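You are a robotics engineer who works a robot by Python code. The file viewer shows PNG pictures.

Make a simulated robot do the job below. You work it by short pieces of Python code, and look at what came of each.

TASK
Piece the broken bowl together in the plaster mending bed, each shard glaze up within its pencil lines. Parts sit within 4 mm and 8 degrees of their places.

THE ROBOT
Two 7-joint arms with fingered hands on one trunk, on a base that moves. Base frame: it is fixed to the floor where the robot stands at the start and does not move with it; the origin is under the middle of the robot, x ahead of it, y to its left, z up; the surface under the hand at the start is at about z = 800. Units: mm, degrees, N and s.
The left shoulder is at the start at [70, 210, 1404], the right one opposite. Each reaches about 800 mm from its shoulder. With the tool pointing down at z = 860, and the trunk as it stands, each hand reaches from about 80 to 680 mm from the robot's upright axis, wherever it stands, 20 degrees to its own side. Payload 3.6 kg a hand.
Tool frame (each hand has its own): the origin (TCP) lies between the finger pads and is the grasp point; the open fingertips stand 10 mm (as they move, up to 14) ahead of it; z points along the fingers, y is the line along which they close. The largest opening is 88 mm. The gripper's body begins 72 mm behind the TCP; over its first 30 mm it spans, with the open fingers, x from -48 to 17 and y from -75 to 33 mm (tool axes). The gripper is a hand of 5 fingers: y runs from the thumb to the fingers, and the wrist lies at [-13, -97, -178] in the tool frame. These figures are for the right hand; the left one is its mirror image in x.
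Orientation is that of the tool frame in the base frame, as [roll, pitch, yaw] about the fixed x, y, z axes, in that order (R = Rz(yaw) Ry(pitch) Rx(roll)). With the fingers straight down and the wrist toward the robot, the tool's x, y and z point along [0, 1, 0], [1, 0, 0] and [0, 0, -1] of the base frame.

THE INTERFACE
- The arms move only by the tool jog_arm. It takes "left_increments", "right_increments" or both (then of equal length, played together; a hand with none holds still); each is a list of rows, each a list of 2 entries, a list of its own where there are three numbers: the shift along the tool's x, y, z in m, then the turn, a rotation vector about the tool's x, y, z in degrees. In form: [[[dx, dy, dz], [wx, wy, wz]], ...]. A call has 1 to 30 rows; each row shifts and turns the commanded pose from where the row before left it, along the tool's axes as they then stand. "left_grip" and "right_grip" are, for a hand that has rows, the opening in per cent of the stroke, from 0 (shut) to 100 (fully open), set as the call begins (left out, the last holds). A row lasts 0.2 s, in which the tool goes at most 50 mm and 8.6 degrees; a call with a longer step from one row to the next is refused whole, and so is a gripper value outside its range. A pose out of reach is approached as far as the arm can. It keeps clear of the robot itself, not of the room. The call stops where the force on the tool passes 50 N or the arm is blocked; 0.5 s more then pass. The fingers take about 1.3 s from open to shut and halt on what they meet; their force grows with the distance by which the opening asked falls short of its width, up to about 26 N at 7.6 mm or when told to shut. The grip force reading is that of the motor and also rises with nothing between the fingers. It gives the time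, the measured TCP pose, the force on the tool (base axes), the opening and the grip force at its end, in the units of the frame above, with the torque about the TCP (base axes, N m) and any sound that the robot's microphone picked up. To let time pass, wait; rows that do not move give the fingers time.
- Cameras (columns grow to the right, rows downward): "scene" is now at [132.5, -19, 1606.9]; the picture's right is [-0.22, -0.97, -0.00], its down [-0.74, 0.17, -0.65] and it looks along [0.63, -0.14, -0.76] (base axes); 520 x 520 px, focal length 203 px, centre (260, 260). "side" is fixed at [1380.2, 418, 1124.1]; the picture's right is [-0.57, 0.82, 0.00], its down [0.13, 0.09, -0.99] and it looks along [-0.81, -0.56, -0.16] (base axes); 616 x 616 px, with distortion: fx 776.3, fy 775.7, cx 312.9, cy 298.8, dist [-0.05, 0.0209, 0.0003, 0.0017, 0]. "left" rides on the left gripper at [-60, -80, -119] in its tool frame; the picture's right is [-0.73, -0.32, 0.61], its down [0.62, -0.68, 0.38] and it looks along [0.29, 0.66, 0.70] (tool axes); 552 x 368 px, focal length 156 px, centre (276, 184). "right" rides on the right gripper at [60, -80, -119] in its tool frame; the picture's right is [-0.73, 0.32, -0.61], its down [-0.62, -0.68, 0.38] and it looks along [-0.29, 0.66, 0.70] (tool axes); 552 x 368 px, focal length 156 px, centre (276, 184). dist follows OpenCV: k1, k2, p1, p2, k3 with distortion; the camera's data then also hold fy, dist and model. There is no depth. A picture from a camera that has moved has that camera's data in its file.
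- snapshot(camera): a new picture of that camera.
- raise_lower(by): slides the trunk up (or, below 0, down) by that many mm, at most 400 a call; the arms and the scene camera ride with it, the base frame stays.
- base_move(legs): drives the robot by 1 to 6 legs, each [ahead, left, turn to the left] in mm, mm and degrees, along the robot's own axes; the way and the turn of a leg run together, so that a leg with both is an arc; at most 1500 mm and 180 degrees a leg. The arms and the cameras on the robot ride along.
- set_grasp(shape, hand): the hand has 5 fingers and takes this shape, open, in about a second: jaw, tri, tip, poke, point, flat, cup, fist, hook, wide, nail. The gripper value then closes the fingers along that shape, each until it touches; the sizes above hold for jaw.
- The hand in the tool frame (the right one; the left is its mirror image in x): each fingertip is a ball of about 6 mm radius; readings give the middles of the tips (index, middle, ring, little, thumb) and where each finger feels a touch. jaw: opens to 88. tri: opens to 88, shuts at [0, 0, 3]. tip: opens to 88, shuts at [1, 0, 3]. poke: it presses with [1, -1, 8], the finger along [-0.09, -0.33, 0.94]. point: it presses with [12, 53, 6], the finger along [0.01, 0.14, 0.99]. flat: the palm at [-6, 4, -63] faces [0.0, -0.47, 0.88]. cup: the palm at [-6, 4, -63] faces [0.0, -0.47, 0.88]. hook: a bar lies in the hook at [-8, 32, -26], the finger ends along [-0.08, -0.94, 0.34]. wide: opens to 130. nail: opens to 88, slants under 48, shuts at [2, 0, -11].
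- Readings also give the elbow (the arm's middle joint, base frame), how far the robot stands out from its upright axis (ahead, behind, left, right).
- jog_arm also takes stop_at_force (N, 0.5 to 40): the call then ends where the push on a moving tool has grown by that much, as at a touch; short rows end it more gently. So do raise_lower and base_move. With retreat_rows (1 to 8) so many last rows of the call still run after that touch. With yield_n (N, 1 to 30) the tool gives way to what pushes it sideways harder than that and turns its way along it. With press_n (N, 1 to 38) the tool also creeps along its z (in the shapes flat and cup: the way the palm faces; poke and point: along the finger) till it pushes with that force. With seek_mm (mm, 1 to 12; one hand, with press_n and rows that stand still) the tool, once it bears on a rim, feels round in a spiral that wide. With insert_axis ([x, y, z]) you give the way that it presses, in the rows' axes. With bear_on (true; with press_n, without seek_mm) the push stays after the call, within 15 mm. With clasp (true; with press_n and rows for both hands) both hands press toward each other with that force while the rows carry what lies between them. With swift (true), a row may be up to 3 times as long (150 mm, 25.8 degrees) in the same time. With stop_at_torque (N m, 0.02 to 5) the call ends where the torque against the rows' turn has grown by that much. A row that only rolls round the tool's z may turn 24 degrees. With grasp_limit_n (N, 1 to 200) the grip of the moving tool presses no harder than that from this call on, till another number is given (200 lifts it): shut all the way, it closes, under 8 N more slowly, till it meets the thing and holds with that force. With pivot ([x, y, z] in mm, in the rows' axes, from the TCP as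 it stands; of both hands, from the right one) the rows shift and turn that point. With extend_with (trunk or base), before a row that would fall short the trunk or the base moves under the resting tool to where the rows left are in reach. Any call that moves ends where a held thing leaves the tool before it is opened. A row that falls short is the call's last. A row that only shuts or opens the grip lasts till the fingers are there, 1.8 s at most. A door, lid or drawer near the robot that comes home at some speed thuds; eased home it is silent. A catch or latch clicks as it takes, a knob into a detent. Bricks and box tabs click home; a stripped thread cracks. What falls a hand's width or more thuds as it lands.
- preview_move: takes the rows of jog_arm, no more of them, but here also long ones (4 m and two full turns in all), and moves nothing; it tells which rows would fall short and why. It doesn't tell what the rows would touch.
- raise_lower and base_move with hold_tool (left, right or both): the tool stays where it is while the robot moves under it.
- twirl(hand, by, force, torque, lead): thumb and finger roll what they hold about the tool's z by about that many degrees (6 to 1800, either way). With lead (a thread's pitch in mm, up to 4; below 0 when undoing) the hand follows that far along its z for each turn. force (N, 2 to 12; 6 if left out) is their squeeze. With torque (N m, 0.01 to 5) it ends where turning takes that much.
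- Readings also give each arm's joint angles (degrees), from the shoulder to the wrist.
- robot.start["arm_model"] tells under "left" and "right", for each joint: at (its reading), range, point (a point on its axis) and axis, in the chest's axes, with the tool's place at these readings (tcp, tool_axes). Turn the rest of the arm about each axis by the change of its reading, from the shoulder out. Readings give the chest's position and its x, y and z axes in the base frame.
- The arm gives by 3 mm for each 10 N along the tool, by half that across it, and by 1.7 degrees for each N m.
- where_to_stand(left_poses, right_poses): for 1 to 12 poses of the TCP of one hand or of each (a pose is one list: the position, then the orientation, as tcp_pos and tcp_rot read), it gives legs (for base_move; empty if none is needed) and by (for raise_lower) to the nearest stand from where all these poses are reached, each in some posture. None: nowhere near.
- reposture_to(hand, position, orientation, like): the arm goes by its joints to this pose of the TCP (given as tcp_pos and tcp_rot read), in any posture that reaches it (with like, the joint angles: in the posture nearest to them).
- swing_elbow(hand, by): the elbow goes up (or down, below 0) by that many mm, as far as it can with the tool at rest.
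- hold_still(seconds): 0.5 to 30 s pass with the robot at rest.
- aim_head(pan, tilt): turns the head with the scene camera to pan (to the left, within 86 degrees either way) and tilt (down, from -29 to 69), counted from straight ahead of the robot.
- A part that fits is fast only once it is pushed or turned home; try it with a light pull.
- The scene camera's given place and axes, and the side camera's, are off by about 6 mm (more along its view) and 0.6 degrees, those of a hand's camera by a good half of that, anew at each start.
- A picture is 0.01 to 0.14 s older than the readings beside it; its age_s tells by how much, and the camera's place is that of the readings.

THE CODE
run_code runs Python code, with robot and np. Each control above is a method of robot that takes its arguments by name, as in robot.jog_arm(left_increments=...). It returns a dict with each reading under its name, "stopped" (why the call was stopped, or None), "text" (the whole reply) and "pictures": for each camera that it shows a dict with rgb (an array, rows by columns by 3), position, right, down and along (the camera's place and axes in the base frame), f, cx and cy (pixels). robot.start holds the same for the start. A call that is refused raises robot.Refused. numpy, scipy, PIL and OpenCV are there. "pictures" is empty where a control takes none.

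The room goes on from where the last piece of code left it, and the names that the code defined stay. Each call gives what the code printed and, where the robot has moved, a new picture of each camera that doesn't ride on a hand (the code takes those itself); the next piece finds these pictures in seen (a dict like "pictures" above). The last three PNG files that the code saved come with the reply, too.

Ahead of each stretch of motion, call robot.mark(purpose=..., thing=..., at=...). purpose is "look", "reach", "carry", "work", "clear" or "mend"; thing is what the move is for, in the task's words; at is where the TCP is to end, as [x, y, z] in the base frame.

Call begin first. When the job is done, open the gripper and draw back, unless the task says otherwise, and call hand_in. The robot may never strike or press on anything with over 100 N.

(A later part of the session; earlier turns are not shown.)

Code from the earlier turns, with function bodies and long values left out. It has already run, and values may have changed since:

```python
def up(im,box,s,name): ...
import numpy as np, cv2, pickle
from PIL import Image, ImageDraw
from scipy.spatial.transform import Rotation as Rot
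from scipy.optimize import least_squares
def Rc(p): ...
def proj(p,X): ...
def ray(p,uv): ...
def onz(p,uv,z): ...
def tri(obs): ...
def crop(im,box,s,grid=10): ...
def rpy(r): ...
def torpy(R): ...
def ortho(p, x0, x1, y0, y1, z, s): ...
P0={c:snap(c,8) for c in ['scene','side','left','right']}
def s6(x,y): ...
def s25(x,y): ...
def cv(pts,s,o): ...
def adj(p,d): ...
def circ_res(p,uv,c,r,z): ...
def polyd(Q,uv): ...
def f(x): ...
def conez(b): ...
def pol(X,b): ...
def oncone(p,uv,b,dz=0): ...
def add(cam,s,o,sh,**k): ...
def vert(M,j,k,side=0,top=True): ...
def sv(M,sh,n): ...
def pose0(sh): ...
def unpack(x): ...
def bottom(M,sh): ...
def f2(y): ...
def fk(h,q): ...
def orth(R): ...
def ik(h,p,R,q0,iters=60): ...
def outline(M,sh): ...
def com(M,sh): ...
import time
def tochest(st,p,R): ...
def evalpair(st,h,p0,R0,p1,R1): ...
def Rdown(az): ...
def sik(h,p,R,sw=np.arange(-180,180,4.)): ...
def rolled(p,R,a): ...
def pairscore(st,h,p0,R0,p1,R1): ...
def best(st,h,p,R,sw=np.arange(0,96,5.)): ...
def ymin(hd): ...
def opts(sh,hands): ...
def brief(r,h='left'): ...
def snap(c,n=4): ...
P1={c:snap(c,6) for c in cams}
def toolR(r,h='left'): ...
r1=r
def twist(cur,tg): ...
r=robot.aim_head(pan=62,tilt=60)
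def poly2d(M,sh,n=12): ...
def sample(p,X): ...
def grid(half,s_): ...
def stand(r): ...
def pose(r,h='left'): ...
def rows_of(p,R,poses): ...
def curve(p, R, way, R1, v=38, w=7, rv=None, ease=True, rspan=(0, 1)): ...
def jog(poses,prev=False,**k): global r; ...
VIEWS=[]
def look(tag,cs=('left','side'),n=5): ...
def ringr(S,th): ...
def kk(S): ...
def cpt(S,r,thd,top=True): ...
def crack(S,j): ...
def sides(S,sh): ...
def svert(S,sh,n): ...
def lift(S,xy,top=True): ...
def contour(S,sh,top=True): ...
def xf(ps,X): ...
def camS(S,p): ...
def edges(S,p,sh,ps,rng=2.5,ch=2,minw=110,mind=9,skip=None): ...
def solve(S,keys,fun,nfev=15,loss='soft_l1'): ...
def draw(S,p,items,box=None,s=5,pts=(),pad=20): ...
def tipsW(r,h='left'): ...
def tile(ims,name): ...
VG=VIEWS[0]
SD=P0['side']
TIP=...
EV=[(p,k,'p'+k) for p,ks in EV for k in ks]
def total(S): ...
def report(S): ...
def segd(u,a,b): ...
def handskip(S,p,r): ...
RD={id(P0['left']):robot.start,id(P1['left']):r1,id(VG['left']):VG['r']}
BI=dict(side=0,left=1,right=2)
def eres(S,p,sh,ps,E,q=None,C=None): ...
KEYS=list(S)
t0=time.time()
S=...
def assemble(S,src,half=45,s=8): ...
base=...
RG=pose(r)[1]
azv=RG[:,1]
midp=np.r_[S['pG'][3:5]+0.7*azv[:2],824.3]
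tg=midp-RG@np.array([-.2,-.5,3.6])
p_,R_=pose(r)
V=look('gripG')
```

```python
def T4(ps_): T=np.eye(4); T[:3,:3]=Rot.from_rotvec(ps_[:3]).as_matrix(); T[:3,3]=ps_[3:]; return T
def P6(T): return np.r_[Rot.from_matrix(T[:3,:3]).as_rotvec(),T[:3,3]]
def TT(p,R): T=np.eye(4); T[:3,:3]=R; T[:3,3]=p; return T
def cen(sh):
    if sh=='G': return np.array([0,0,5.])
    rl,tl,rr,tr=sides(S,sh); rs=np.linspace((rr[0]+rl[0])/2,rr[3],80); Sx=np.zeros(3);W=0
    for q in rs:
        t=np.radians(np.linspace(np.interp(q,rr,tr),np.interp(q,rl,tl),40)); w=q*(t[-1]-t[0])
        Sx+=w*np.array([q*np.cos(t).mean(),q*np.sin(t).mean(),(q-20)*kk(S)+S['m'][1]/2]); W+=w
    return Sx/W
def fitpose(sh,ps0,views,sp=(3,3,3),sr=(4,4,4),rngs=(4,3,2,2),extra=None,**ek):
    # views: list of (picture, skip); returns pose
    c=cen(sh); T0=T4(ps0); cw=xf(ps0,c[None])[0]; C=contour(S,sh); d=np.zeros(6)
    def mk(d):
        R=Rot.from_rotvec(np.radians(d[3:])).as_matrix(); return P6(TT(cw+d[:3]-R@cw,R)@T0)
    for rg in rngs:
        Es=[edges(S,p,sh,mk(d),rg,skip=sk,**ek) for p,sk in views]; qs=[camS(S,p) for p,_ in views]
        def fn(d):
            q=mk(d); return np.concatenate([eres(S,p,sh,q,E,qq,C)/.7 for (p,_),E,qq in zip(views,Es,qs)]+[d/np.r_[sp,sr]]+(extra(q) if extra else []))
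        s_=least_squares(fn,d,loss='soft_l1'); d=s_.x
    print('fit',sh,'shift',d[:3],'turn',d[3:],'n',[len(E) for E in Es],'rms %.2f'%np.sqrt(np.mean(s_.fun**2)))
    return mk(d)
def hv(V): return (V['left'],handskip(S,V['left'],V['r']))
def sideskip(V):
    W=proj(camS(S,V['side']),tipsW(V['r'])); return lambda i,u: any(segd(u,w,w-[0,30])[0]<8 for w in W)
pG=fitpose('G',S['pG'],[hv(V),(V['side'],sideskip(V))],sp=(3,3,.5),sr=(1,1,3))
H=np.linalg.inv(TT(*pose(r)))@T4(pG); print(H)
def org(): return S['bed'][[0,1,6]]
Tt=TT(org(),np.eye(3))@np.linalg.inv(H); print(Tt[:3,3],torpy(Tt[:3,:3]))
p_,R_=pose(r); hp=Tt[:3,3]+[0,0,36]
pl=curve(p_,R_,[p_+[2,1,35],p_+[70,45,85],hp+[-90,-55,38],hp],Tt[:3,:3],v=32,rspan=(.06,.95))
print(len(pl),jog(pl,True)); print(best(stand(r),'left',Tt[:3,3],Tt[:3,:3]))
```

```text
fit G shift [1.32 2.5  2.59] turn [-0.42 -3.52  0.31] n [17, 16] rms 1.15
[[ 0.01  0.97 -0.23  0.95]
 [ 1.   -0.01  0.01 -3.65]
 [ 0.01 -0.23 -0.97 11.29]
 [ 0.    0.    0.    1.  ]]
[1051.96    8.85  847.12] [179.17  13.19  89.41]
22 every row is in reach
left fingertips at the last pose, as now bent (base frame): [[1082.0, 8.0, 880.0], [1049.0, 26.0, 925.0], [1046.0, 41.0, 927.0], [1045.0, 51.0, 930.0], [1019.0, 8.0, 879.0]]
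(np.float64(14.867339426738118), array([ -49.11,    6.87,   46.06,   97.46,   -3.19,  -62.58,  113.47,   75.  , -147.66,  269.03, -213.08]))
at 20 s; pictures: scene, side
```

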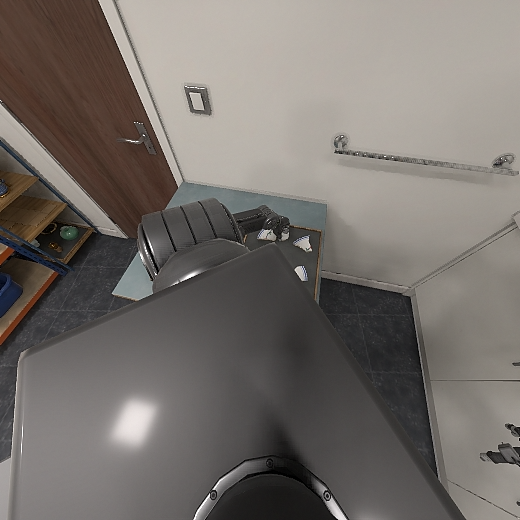

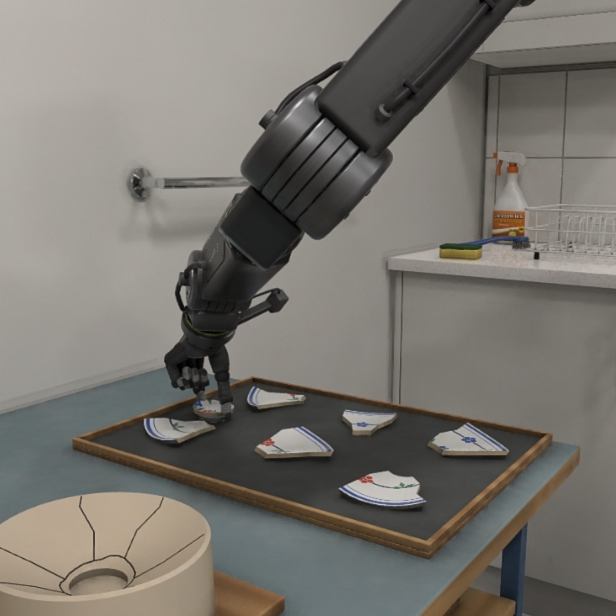

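```python
pG=fitpose('G',S['pG'],[hv(V),(V['side'],sideskip(V))],sp=(3,3,.1),sr=(.1,.1,2),minw=70,mind=5)
H=np.linalg.inv(TT(*pose(r)))@T4(pG); print(H)
Tt=TT(org(),np.eye(3))@np.linalg.inv(H); print(Tt[:3,3],torpy(Tt[:3,:3]))
p_,R_=pose(r); hp=Tt[:3,3]+[0,0,36]
pl=curve(p_,R_,[p_+[2,1,35],p_+[70,45,85],hp+[-90,-55,38],hp],Tt[:3,:3],v=32,rspan=(.06,.95))
robot.mark(purpose='carry',thing='foot shard',at=hp.tolist())
jog(pl)
V=look('overbedG')
def bedlines(S):
    t=np.arange(0,360,4.); b=S['bed']; o=org()
    cir=lambda rr,z:np.c_[b[0]+rr*np.cos(np.radians(t)),b[1]+rr*np.sin(np.radians(t)),np.full_like(t,z)]
    L_=[cir(b[3],b[2]),cir(b[5],b[6]),o+cpt(S,ringr(S,t),t,False)]
    for j in range(6):
        Vv=cpt(S,*crack(S,j),False); X=np.vstack([Vv[i]+(Vv[i+1]-Vv[i])*np.arange(6)[:,None]/6 for i in range(3)]); L_.append(o+X[np.hypot(X[:,0],X[:,1])<b[4]])
    return L_
gp=P6(TT(*pose(r))@H)
draw(S,V['left'],bedlines(S)+[xf(gp,contour(S,'G'))],(200,130,400,330),6,tipsW(r)).save('a.png')
draw(S,V['side'],bedlines(S)+[xf(gp,contour(S,'G'))],(0,440,230,616),6,tipsW(r)).save('b.png')
```

```text
fit G shift [1.04 1.86 0.15] turn [-0.02 -0.01 -0.8 ] n [29, 21] rms 0.67
[[-0.01  0.99 -0.17  1.  ]
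 [ 1.    0.01  0.   -2.89]
 [ 0.   -0.17 -0.99 13.76]
 [ 0.    0.    0.    1.  ]]
[1051.3     8.6   849.59] [179.89   9.74  90.68]
t 22.3 stop stopped in row 7 (left hand): the held thing left the tool; the commanded pose is now the measured one pos [691.5, -213.7, 900.8] rot [-179.9, 10.0, -3.4] F [0.1, -1.2, -0.2] T [0.01, -0.02, 0.01] w 18.4 ff 0.1
  q [-21.5, 39.4, 16.0, 95.0, 23.2, -48.6, 48.1] tips [0.2, 13.8, 2.8] [0.4, -16.6, 2.4] base [651.0, 433.0, -139.0] chest [647.2, 429.7, 1358.9] {}
  err [-359.8  -222.3    15.21] [ -0.03   0.38 -94.11] rows 22
at 23 s; pictures: scene, side, a.png, b.png
```

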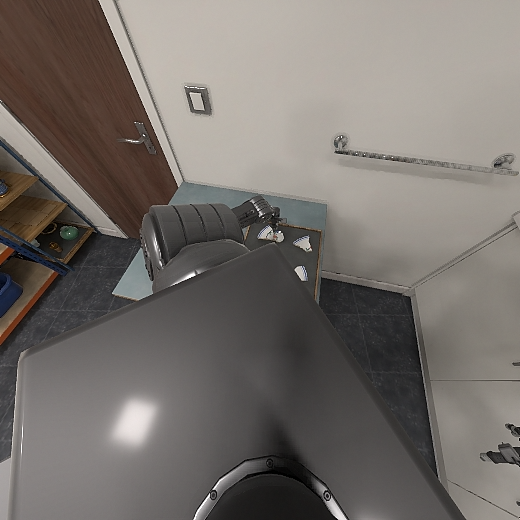

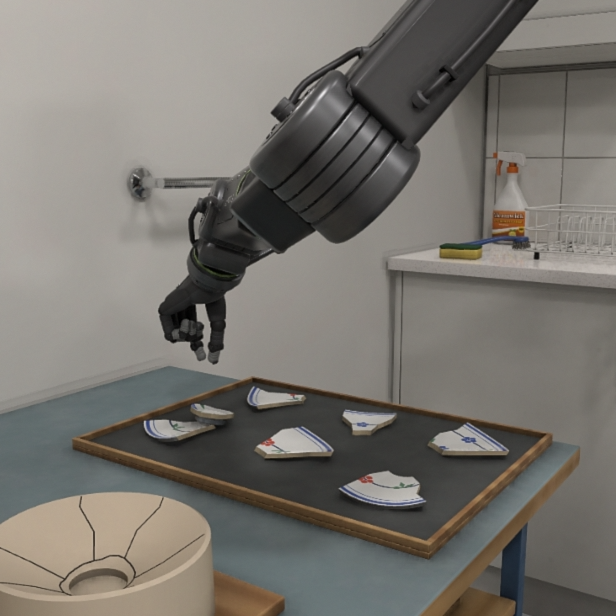

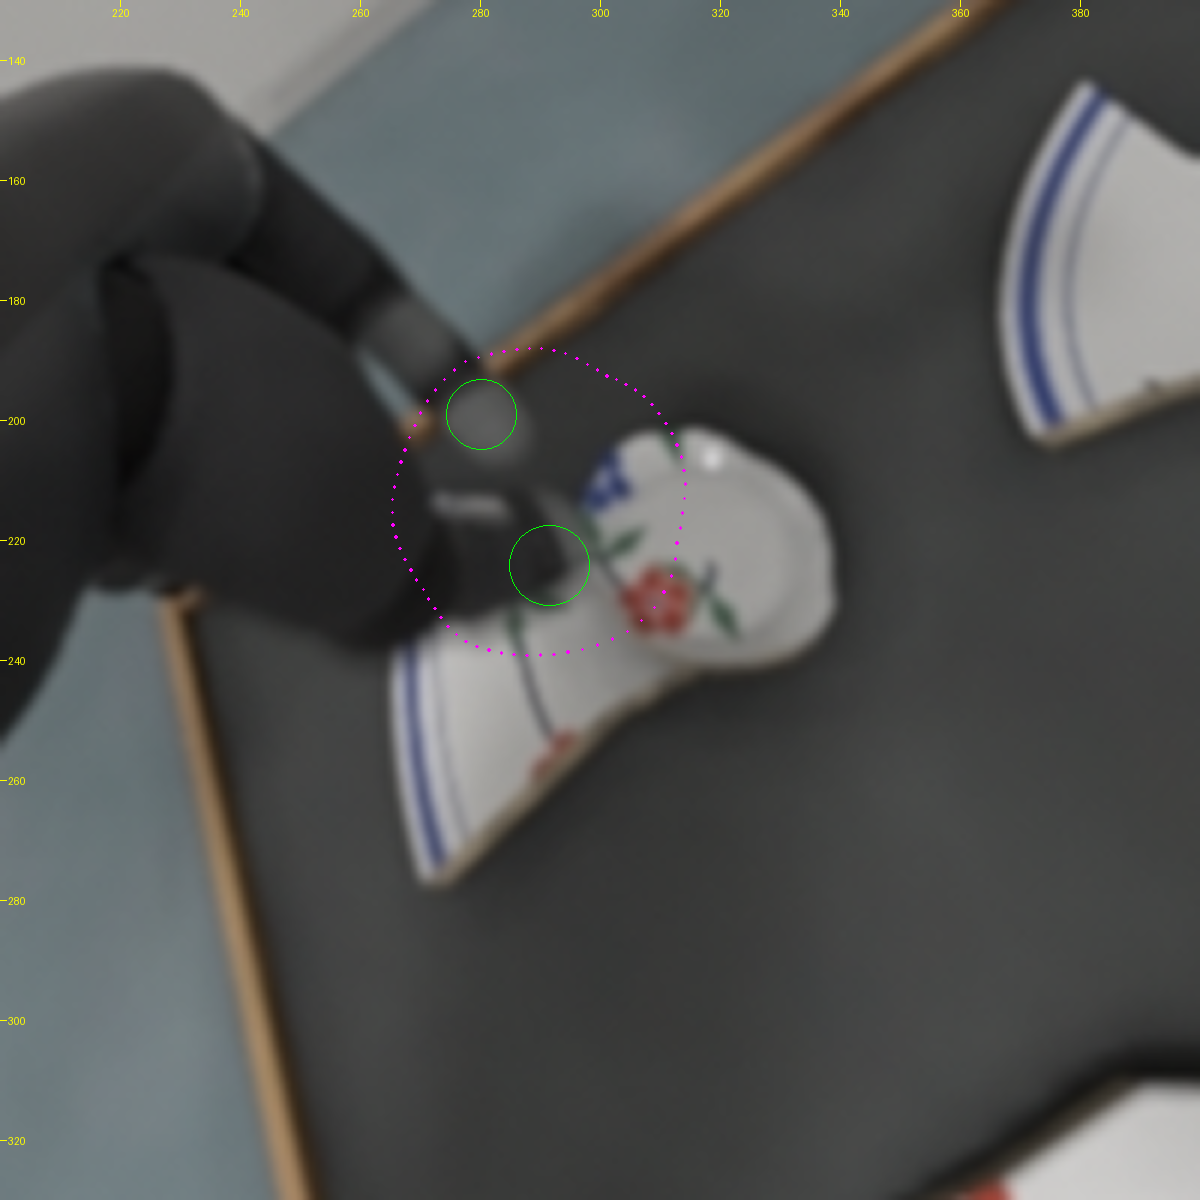

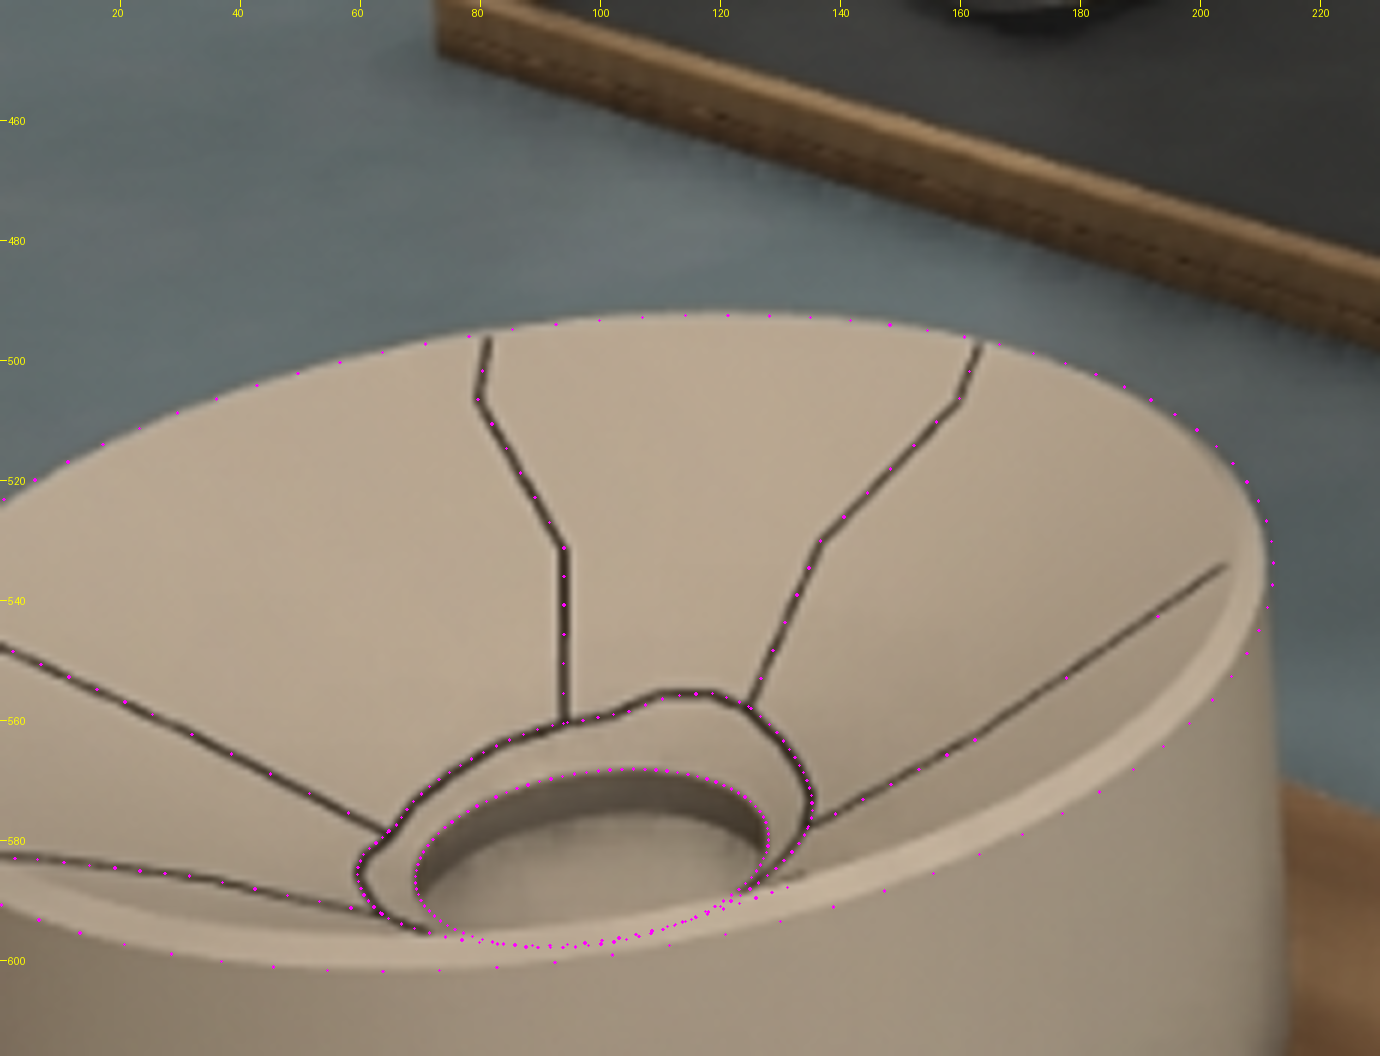

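```python
V=look('afterdrop',n=8)
print(r['text'])
skC=lambda p,other:(lambda i,u,poly=proj(camS(S,p),xf(other,contour(S,'G'))).astype(np.float32): cv2.pointPolygonTest(poly,(float(u[0]),float(u[1])),True)>-3)
tile([draw(S,V['left'],[xf(S['p'+k],contour(S,k)) for k in 'CG'],(250,185,350,285),7),draw(S,V['side'],[xf(S['p'+k],contour(S,k)) for k in 'CG'],(138,385,248,455),8)],'a.png')
tile([crop(V['left']['rgb']*1.3,(280,190,350,260),10,10),crop(V['side']['rgb']*1.2,(180,392,245,437),13,10)],'b.png')
```

```text
time: 22.3
left_tcp_pos: [691.5, -213.7, 900.8]
left_tcp_rot: [-179.9, 10.0, -3.4]
left_contact_force: [0.1, -1.2, -0.2]
left_wrist_torque: [0.01, -0.02, 0.01]
left_gripper_width: 18.4
left_finger_force: 0.1
left_shape: tip
left_fingertips: [[0.2, 13.8, 2.8], [7.2, -3.0, -39.9], [20.9, -6.1, -45.6], [30.6, -6.6, -51.1], [0.4, -16.6, 2.4]]
left_joint angles: [-21.5, 39.4, 16.0, 95.0, 23.2, -48.6, 48.1]
left_elbow: [909.8, 115.8, 1132.4]
right_tcp_pos: [88.7, 329.9, 962.1]
right_tcp_rot: [-180.0, 0.0, -49.0]
right_contact_force: [-1.0, 0.1, -0.1]
right_wrist_torque: [0.0, 0.01, 0.01]
right_gripper_width: 87.7
right_finger_force: 0.1
right_shape: jaw
right_fingertips: [[5.0, 48.7, 1.9], [-9.3, 50.4, 2.8], [-22.8, 49.6, 0.5], [-36.6, 47.7, -16.0], [0.9, -50.0, 0.5]]
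right_joint angles: [3.5, 38.8, -13.8, 107.9, 24.7, -64.7, 24.1]
right_elbow: [303.3, 658.1, 1119.7]
left joints allow a turn about the tool's z of: [30.0, -40.0]
trunk travel left (down, up): [-895.0, 45.0]
robot x, y, heading: [651.0, 433.0, -139.0]
stands out: [553.0, 267.0, 574.0, 472.0]
chest position: [647.2, 429.7, 1358.9]
chest axes: [[-0.7539, -0.657, -0.0024], [0.657, -0.7539, -0.0008], [-0.0013, -0.0022, 1.0]]
head pan, tilt: [62.0, 59.9]
stopped in row 7 (left hand): the held thing left the tool; the commanded pose is now the measured one
at 23 s; pictures: a.png, b.png
```

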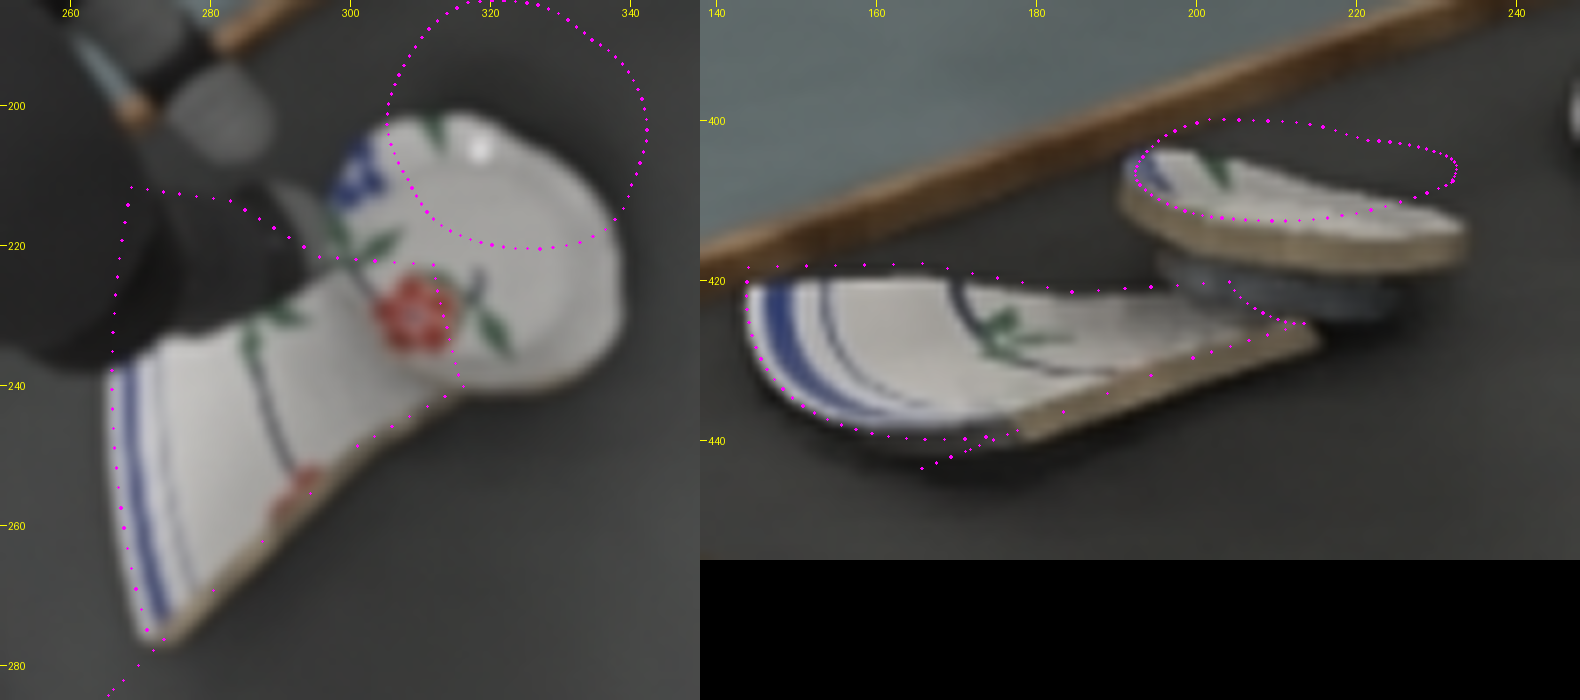

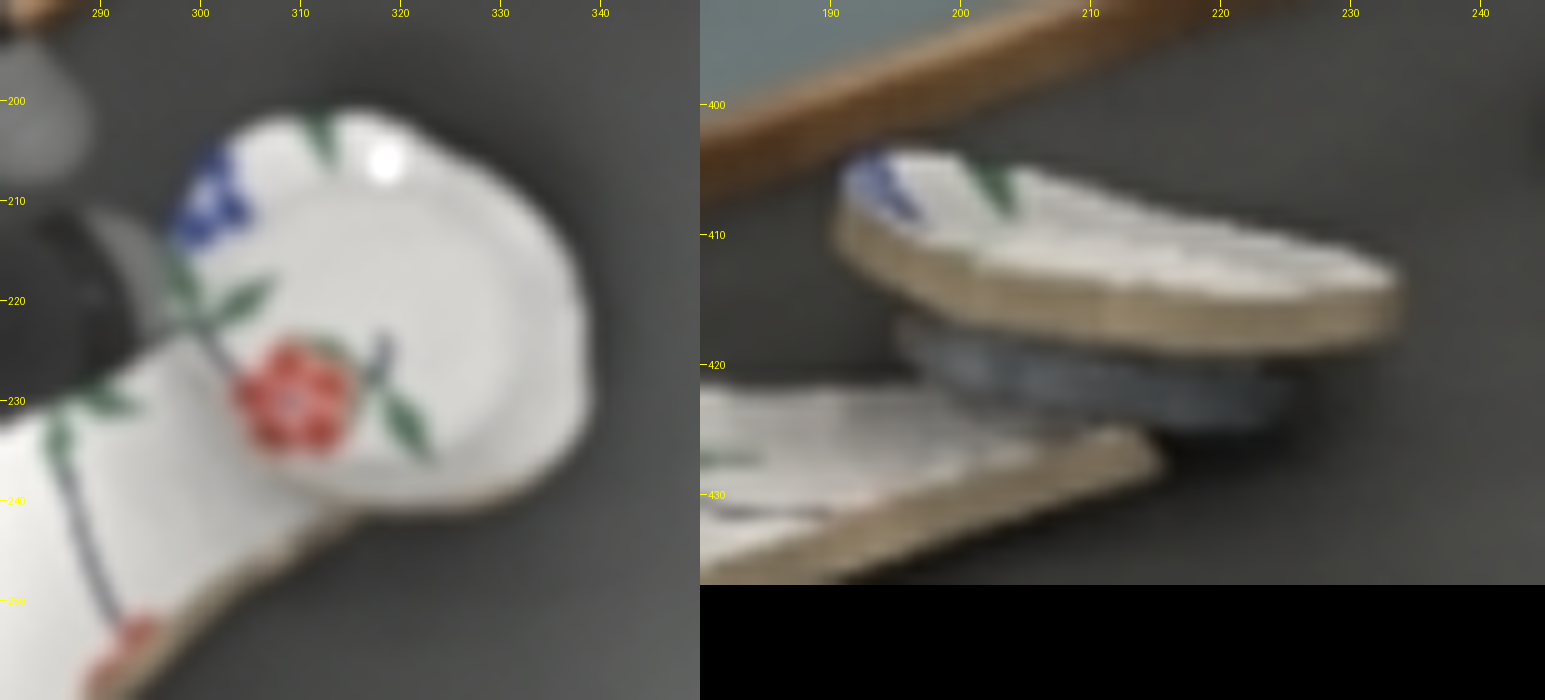

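```python
def onG(xy):
    xy=np.array(xy,float); return np.c_[xy,np.maximum(np.hypot(xy[:,0],xy[:,1])-20,0)*kk(S)+S['m'][1]]
FG=onG([(-3.8,.7),(-20,4.7),(10.3,8.7),(20,-6.8),(-5.2,14.8)])
ul=np.array([(318.5,223.2),(323,236.3),(307.5,218),(313.3,207),(309.4,229.9)])
ql,qs_=camS(S,V['left']),camS(S,V['side'])
ex=lambda q:[(proj(ql,xf(q,FG))-ul).ravel()/.8,(proj(qs_,xf(q,FG[3:4]))-[204,408.7]).ravel()/.8]
g0=P6(TT(np.array([678,-218,816.]),Rot.from_rotvec(np.radians([5,-12,0])).as_matrix()@rpy([0,0,-100])))
g0=least_squares(lambda q:np.concatenate(ex(q)+[(q-g0)/np.array([.1,.1,.3,20,20,5])]),g0).x
pG=fitpose('G',g0,[hv(V),(V['side'],None)],sp=(5,5,5),sr=(8,8,8),extra=ex,minw=80,mind=6)
print(pG[3:],torpy(T4(pG)[:3,:3]),'normal',T4(pG)[:3,2])
t=np.radians(np.arange(0,360,10)); ringb=np.c_[19*np.cos(t),19*np.sin(t),np.full_like(t,-6.3)]; print('ring low',xf(pG,ringb)[:,2].min())
tile([draw(S,V['left'],[xf(pG,contour(S,'G')),xf(pG,FG)],(280,190,350,260),10),draw(S,V['side'],[xf(pG,contour(S,'G')),xf(pG,contour(S,'G',False)),xf(pG,ringb)],(180,392,245,437),13)],'a.png')
```

```text
fit G shift [ 0.33 -0.31 -1.08] turn [-3.94 -1.65 -1.4 ] n [53, 66] rms 0.36
[ 678.2  -218.21  817.19] [ 12.89  -2.34 -91.28] normal [-0.22  0.04  0.97]
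ring low 806.7455177686609
at 23 s; pictures: a.png
```

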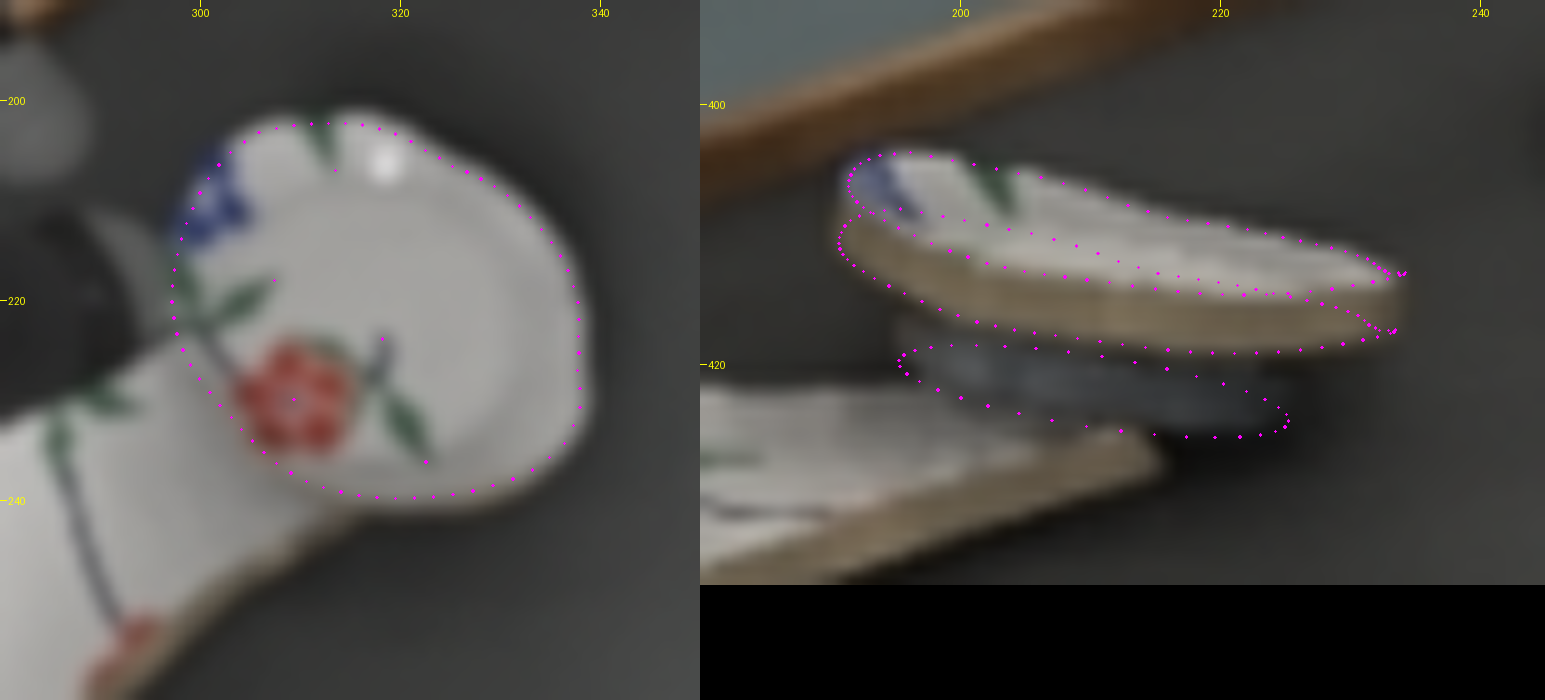

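```python
TG=T4(pG); st=stand(r)
a_=cpt(S,ringr(S,298)-.67,298,False); b_=cpt(S,ringr(S,114)-.67,114,False); print(a_,b_,np.linalg.norm(a_-b_))
yv=(a_-b_)*[1,1,0]; yv/=np.linalg.norm(yv); zv=np.array([0,0,-1.]); Rg=np.c_[np.cross(yv,zv),yv,zv]; mg=(a_+b_)/2+[0,0,2.0]
for lean in (0,10,20):
    Rl=rolled(None,Rg,lean)[1]; tc=mg-Rl@np.array([-.2,-1.5,3.2])
    print(lean,best(st,'left',xf(pG,tc[None])[0],TG[:3,:3]@Rl),best(st,'left',org()+tc,Rl))
Rl=rolled(None,Rg,10)[1]; tc=mg-Rl@np.array([-.2,-1.5,3.2]); tg=xf(pG,tc[None])[0]; Rt=TG[:3,:3]@Rl
print(tg,'open tips',tg+Rt@[0,37,3],tg+Rt@[0,-39,3])
p_,R_=pose(r); hp=tg-TG[:3,:3]@np.array([0,0,-22.])
pl=curve(p_,R_,[hp],Rt,v=25); print(len(pl),jog(pl,True))
```

```text
[ 10.98 -20.65   2.06] [-9.75 21.91  2.42] 47.345618222166095
0 (np.float64(44.359656173655395), array([   0.21,   52.12,  -17.34,   66.36,   66.73,  -36.15,  -33.97,   80.  ,   96.19,  447.76, -195.03])) (np.float64(11.870102021243826), array([ -52.48,    3.87,   54.13,   91.45,   32.1 ,  -30.07,   23.16,   80.  , -163.72,  255.84, -199.02]))
10 (np.float64(48.32520353122163), array([  -4.06,   51.41,  -16.57,   73.36,   45.46,  -32.67,  -19.66,   80.  ,   81.53,  445.56, -199.27])) (np.float64(13.247687828749378), array([ -52.49,    5.25,   49.93,   95.06,   11.54,  -37.03,   37.97,   80.  , -161.88,  261.81, -199.7 ]))
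20 (np.float64(49.16971812468526), array([  -6.61,   50.18,  -17.62,   77.82,   22.53,  -31.83,   -4.49,   80.  ,   71.87,  440.94, -205.03])) (np.float64(14.15084123181424), array([ -51.85,    7.57,   45.09,   96.77,   -2.66,  -45.94,   46.48,   80.  , -156.85,  272.4 , -202.42]))
[ 675.67 -218.81  824.26] open tips [ 643.75 -235.18  814.7 ] [ 711.09 -202.79  828.57]
13 every row is in reach
left fingertips at the last pose, as now bent (base frame): [[666.0, -220.0, 840.0], [666.0, -214.0, 886.0], [672.0, -223.0, 896.0], [674.0, -230.0, 905.0], [682.0, -213.0, 846.0]]
at 23 s; pictures: scene, side
```

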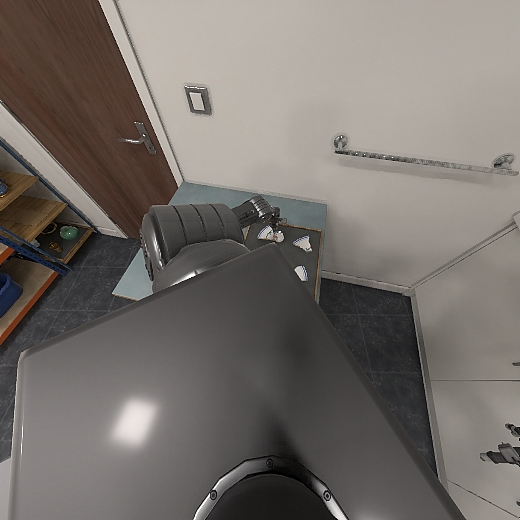

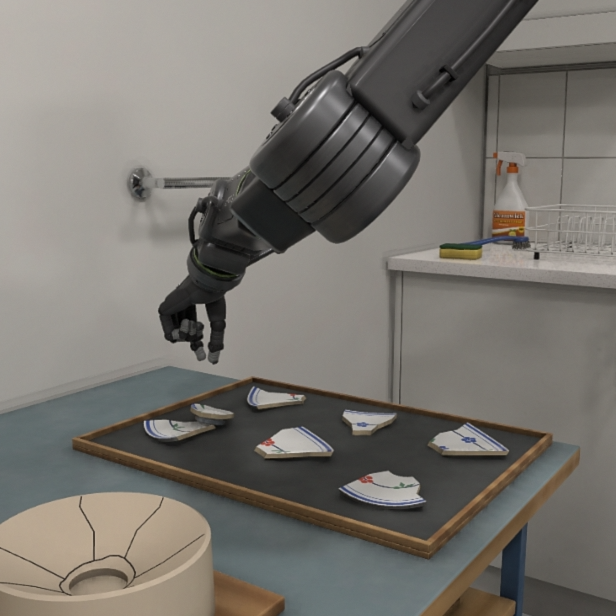

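```python
EST=[TT(*pose(r)),1.0]   # filtered tool pose and its variance (in reading variances)
def est(): return EST[0][:3,3].copy(),EST[0][:3,:3].copy()
def resync(): EST[0]=TT(*pose(r)); EST[1]=1.
def jog(poses,prev=False,quiet=False,**k):
    global r
    p,R=est(); rows=rows_of(p,R,poses)
    if prev: return robot.preview_move(left_increments=rows)['text']
    r=robot.jog_arm(left_increments=rows,**k); brief(r)
    pm,Rm=pose(r); pe,Re=poses[-1]; e=pm-pe; w=Rot.from_matrix(Rm@Re.T).as_rotvec()
    print('  err',e,np.degrees(w),'rows',len(rows),'meanF',r.get('left_mean force'))
    if r['stopped'] or np.linalg.norm(e)>2.5 or 'press_n' in k: resync()
    else:
        v=EST[1]+.15+(np.linalg.norm(pe-p)/80)**2; g=v/(v+1); EST[0]=TT(pe+g*e,Rot.from_rotvec(g*w).as_matrix()@Re); EST[1]=v*(1-g)
    return r
def look(tag,cs=('left','side'),n=5):
    V={c:snap(c,n) for c in cs}; V['r']={k:v for k,v in r.items() if k!='pictures'}; V['tag']=tag; V['T']=EST[0].copy()
    if 'left' in V:
        D=EST[0]@np.linalg.inv(TT(*pose(r))); p=V['left']
        if np.linalg.norm(p['position']-(pose(r)[0]+pose(r)[1]@[-60,-80,-119]))>4: print('camera place differs from the last reading')
        p['position']=D[:3,:3]@p['position']+D[:3,3]
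        for k in ('right','down','along'): p[k]=D[:3,:3]@p[k]
    V['r']['left_tcp_pos']=EST[0][:3,3].tolist(); V['r']['left_tcp_rot']=torpy(EST[0][:3,:3]).tolist()
    VIEWS.append(V); pickle.dump(V,open('v%03d.pkl'%(len(VIEWS)-1),'wb')); return V
def still(n=1): return [est()]*n
Vd=V
robot.mark(purpose='mend',thing='foot shard',at=tg.tolist())
jog(pl,left_grip=71)
V=look('hoverG2')
pG2=fitpose('G',pG,[hv(V),(V['side'],sideskip(V))],sp=(2,2,2),sr=(2,2,2),minw=70,mind=5)
tile([draw(S,V['left'],[xf(pG,contour(S,'G')),xf(pG,FG)],(250,160,350,270),7,tipsW(V['r'])),draw(S,V['side'],[xf(pG,contour(S,'G'))],(165,365,260,437),9,tipsW(V['r']))],'a.png')
```

```text
t 26.1 stop None pos [673.5, -216.7, 846.0] rot [-169.1, -17.7, -67.7] F [0.9, -0.2, 0.1] T [-0.02, 0.06, 0.02] w 66.2 ff 0.0
  q [-3.7, 58.8, -23.5, 79.1, 44.5, -31.3, -8.9] tips [0.2, 36.3, 3.6] [0.3, -37.7, 2.7] base [651.0, 432.9, -139.0] chest [647.7, 431.1, 1359.6] {}
  err [2.72 1.12 0.31] [-0.2   0.06 -0.06] rows 13 meanF None
fit G shift [1.54 0.76 0.58] turn [ 0.13 -0.2   0.23] n [42, 66] rms 0.37
at 26 s; pictures: scene, side, a.png
```

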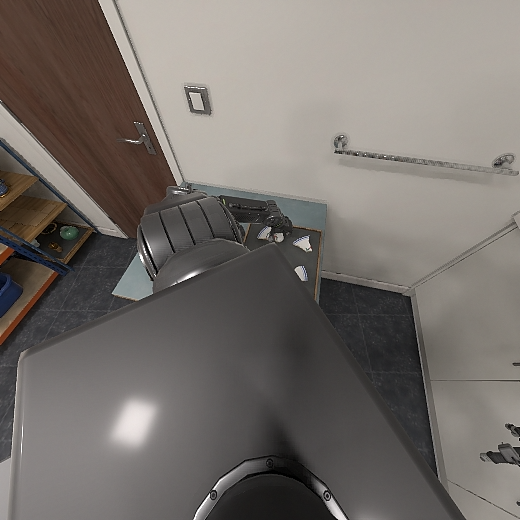

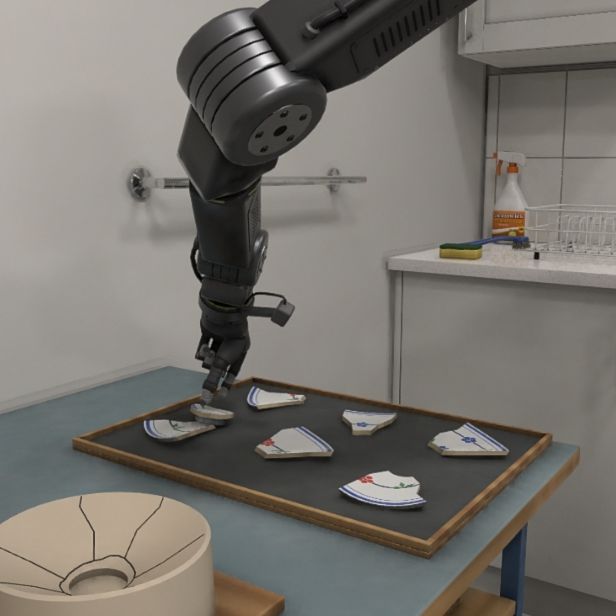

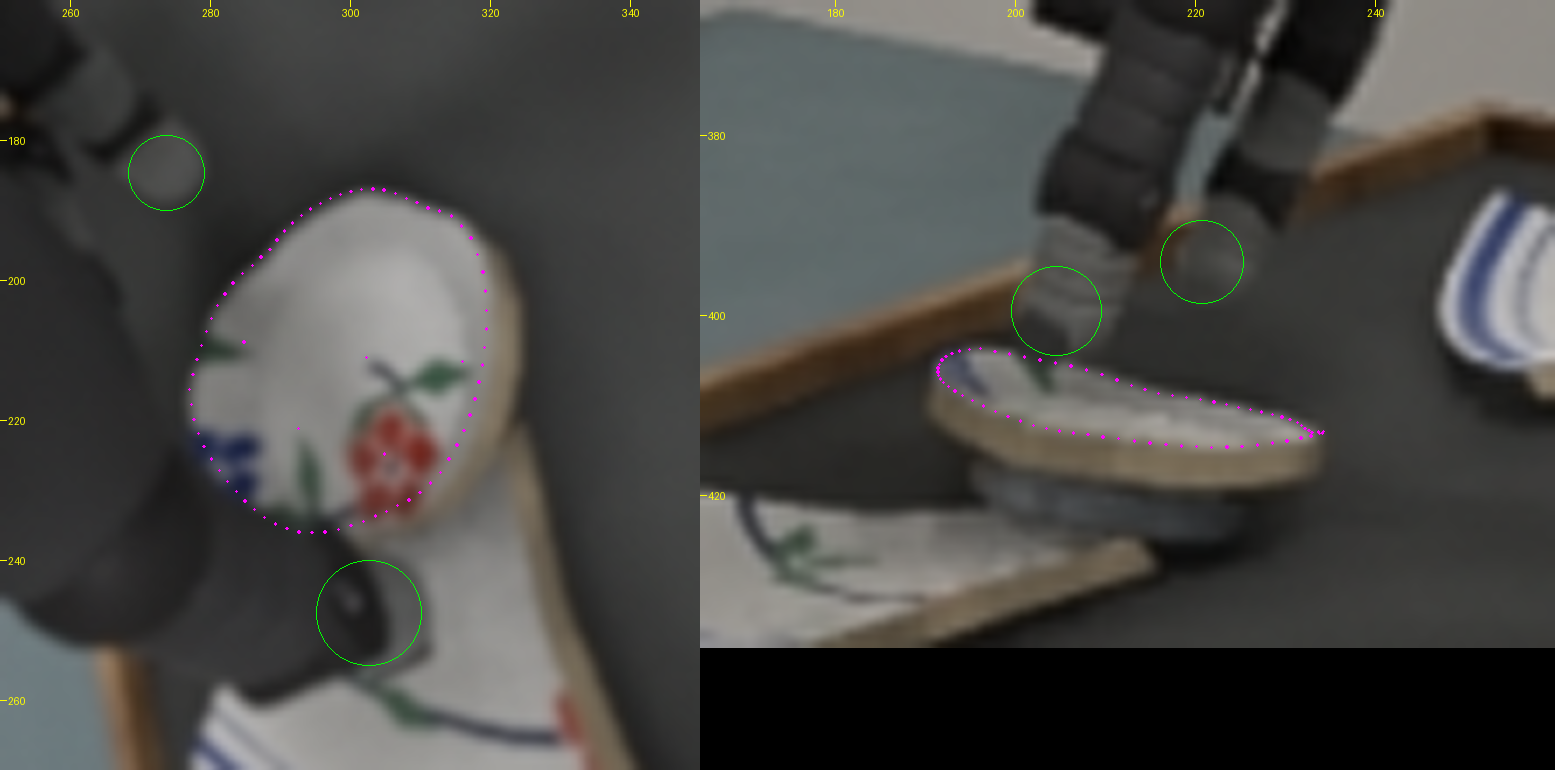

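```python
tg=xf(pG2,tc[None])[0]-[0,0,.4]
robot.mark(purpose='mend',thing='foot shard',at=tg.tolist())
jog(curve(*est(),[tg],Rt,v=10),stop_at_force=5)
def inpiece(ps_,X): return (np.atleast_2d(X)-ps_[3:])@T4(ps_)[:3,:3]
def tipsE(): return est()[0]+np.array(r['left_fingertips'])[[0,4]]@est()[1].T
print(inpiece(pG2,tipsE()))
jog(still(),left_grip=0,grasp_limit_n=8)
print(inpiece(pG2,tipsE()))
V=look('gripG2')
pG3=fitpose('G',pG2,[hv(V),(V['side'],sideskip(V))],sp=(2,2,2),sr=(3,3,3),minw=60,mind=5)
print(inpiece(pG3,tipsE()))
tile([draw(S,V['left'],[xf(pG3,contour(S,'G')),xf(pG3,FG)],(250,160,350,270),7,tipsW(V['r'])),draw(S,V['side'],[xf(pG3,contour(S,'G'))],(165,365,260,437),9,tipsW(V['r']))],'a.png')
```

```text
t 27.5 stop None pos [675.2, -219.0, 824.7] rot [-169.1, -17.6, -67.7] F [0.2, 0.3, 0.3] T [0.02, 0.01, 0.03] w 66.2 ff 0.1
  q [-1.5, 56.2, -25.6, 73.8, 46.0, -28.6, -12.5] tips [0.2, 36.3, 3.6] [0.3, -37.7, 2.7] base [651.0, 432.9, -139.0] chest [647.6, 431.0, 1359.6] {}
  err [-2.01 -0.94  0.26] [-0.1   0.1  -0.06] rows 3 meanF None
[[ 18.02 -34.35   4.11]
 [-14.22  32.26   4.57]]
t 29.5 stop None pos [675.6, -218.8, 824.6] rot [-169.1, -17.7, -67.8] F [-0.5, -0.4, 0.3] T [0.02, -0.03, 0.01] w 42.4 ff 8.2
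  q [-1.6, 56.2, -25.5, 73.9, 45.9, -28.6, -12.4] tips [-0.3, 27.6, 2.5] [0.4, -27.2, 3.1] base [651.0, 432.9, -139.0] chest [647.6, 431.0, 1359.6] {'left_touch': [[-0.4, 24.3, 3.6], None, None, None, [-0.8, -23.0, 2.7]]}
  err [-0.5  -0.22  0.02] [-0.14  0.01 -0.13] rows 1 meanF [0.11, 0.03, 0.0]
[[ 13.7  -27.02   5.12]
 [ -9.38  22.69   4.29]]
fit G shift [-1.24  2.31  0.57] turn [-0.31  2.77  0.55] n [23, 36] rms 0.68
[[ 15.63 -26.05   2.89]
 [ -6.82  23.92   4.53]]
at 30 s; pictures: scene, side, a.png
```

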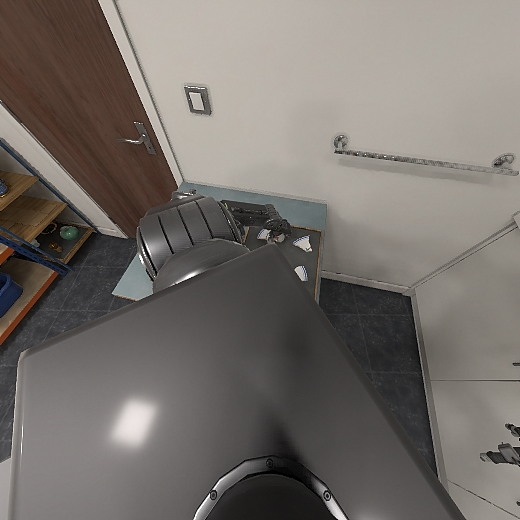

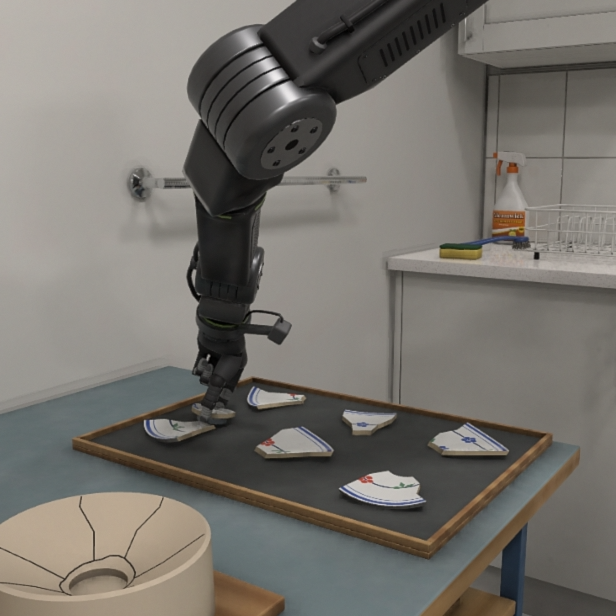

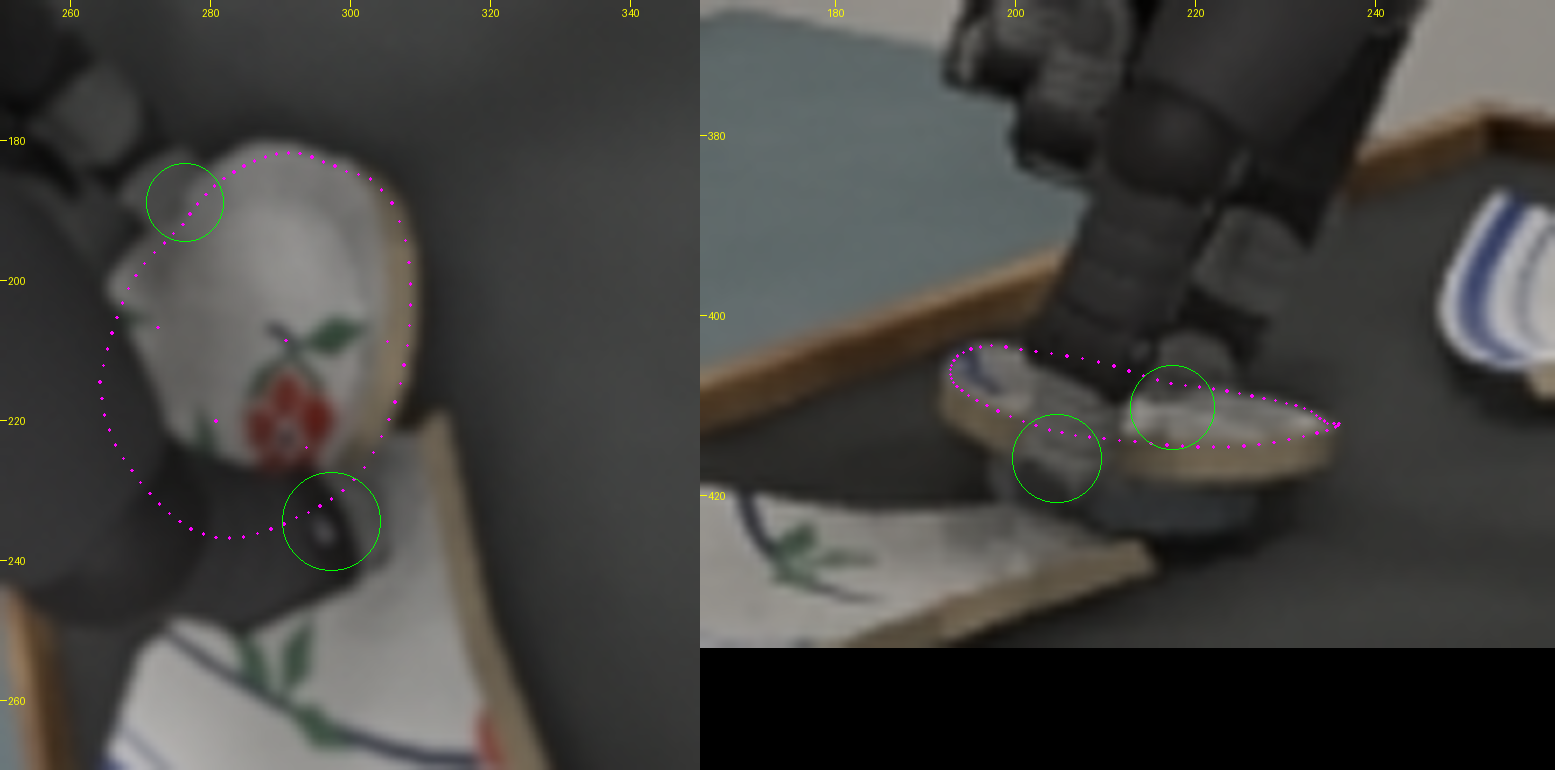

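```python
p_,R_=est()
robot.mark(purpose='mend',thing='foot shard',at=(p_+[0,0,10]).tolist())
jog([(p_+[0,0,4],R_),(p_+[0,0,10],R_)])
Va=look('liftG')
r=robot.hold_still(seconds=1.5); brief(r); print(r['left_mean force'])
Vb=look('liftG2')
tile([crop(v['left']['rgb']*1.5,(255,170,325,250),7,10) for v in (V,Va,Vb)],'a.png')
tile([crop(v['side']['rgb']*1.3,(185,385,245,430),8,10) for v in (V,Va,Vb)],'b.png')
```

```text
t 30.5 stop None pos [676.4, -218.4, 833.8] rot [-169.1, -17.7, -67.8] F [0.0, 0.4, 0.0] T [0.0, 0.04, -0.01] w 42.4 ff 8.6
  q [-2.7, 57.6, -24.6, 76.2, 45.4, -29.6, -10.9] tips [-0.3, 27.6, 2.5] [-0.7, -27.3, 2.1] base [651.0, 433.0, -139.0] chest [647.7, 431.0, 1359.6] {'left_touch': [[0.1, 23.9, 3.2], None, None, None, [0.2, -22.8, 2.2]]}
  err [ 0.5   0.27 -0.79] [-0.08  0.   -0.07] rows 2 meanF None
t 32.0 stop None pos [675.9, -218.6, 833.6] rot [-169.1, -17.7, -67.8] F [0.1, 0.6, -1.0] T [-0.01, 0.0, -0.02] w 42.4 ff 8.3
  q [-2.5, 57.5, -24.7, 76.1, 45.5, -29.7, -11.0] tips [-0.3, 27.6, 2.5] [-0.7, -27.3, 2.1] base [651.0, 432.9, -139.0] chest [647.7, 431.0, 1359.6] {'left_touch': [[-0.2, 24.8, 3.3], None, None, None, [0.1, -22.9, 2.0]]}
[0.28, -0.03, -0.51]
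at 32 s; pictures: scene, side, a.png, b.png
```

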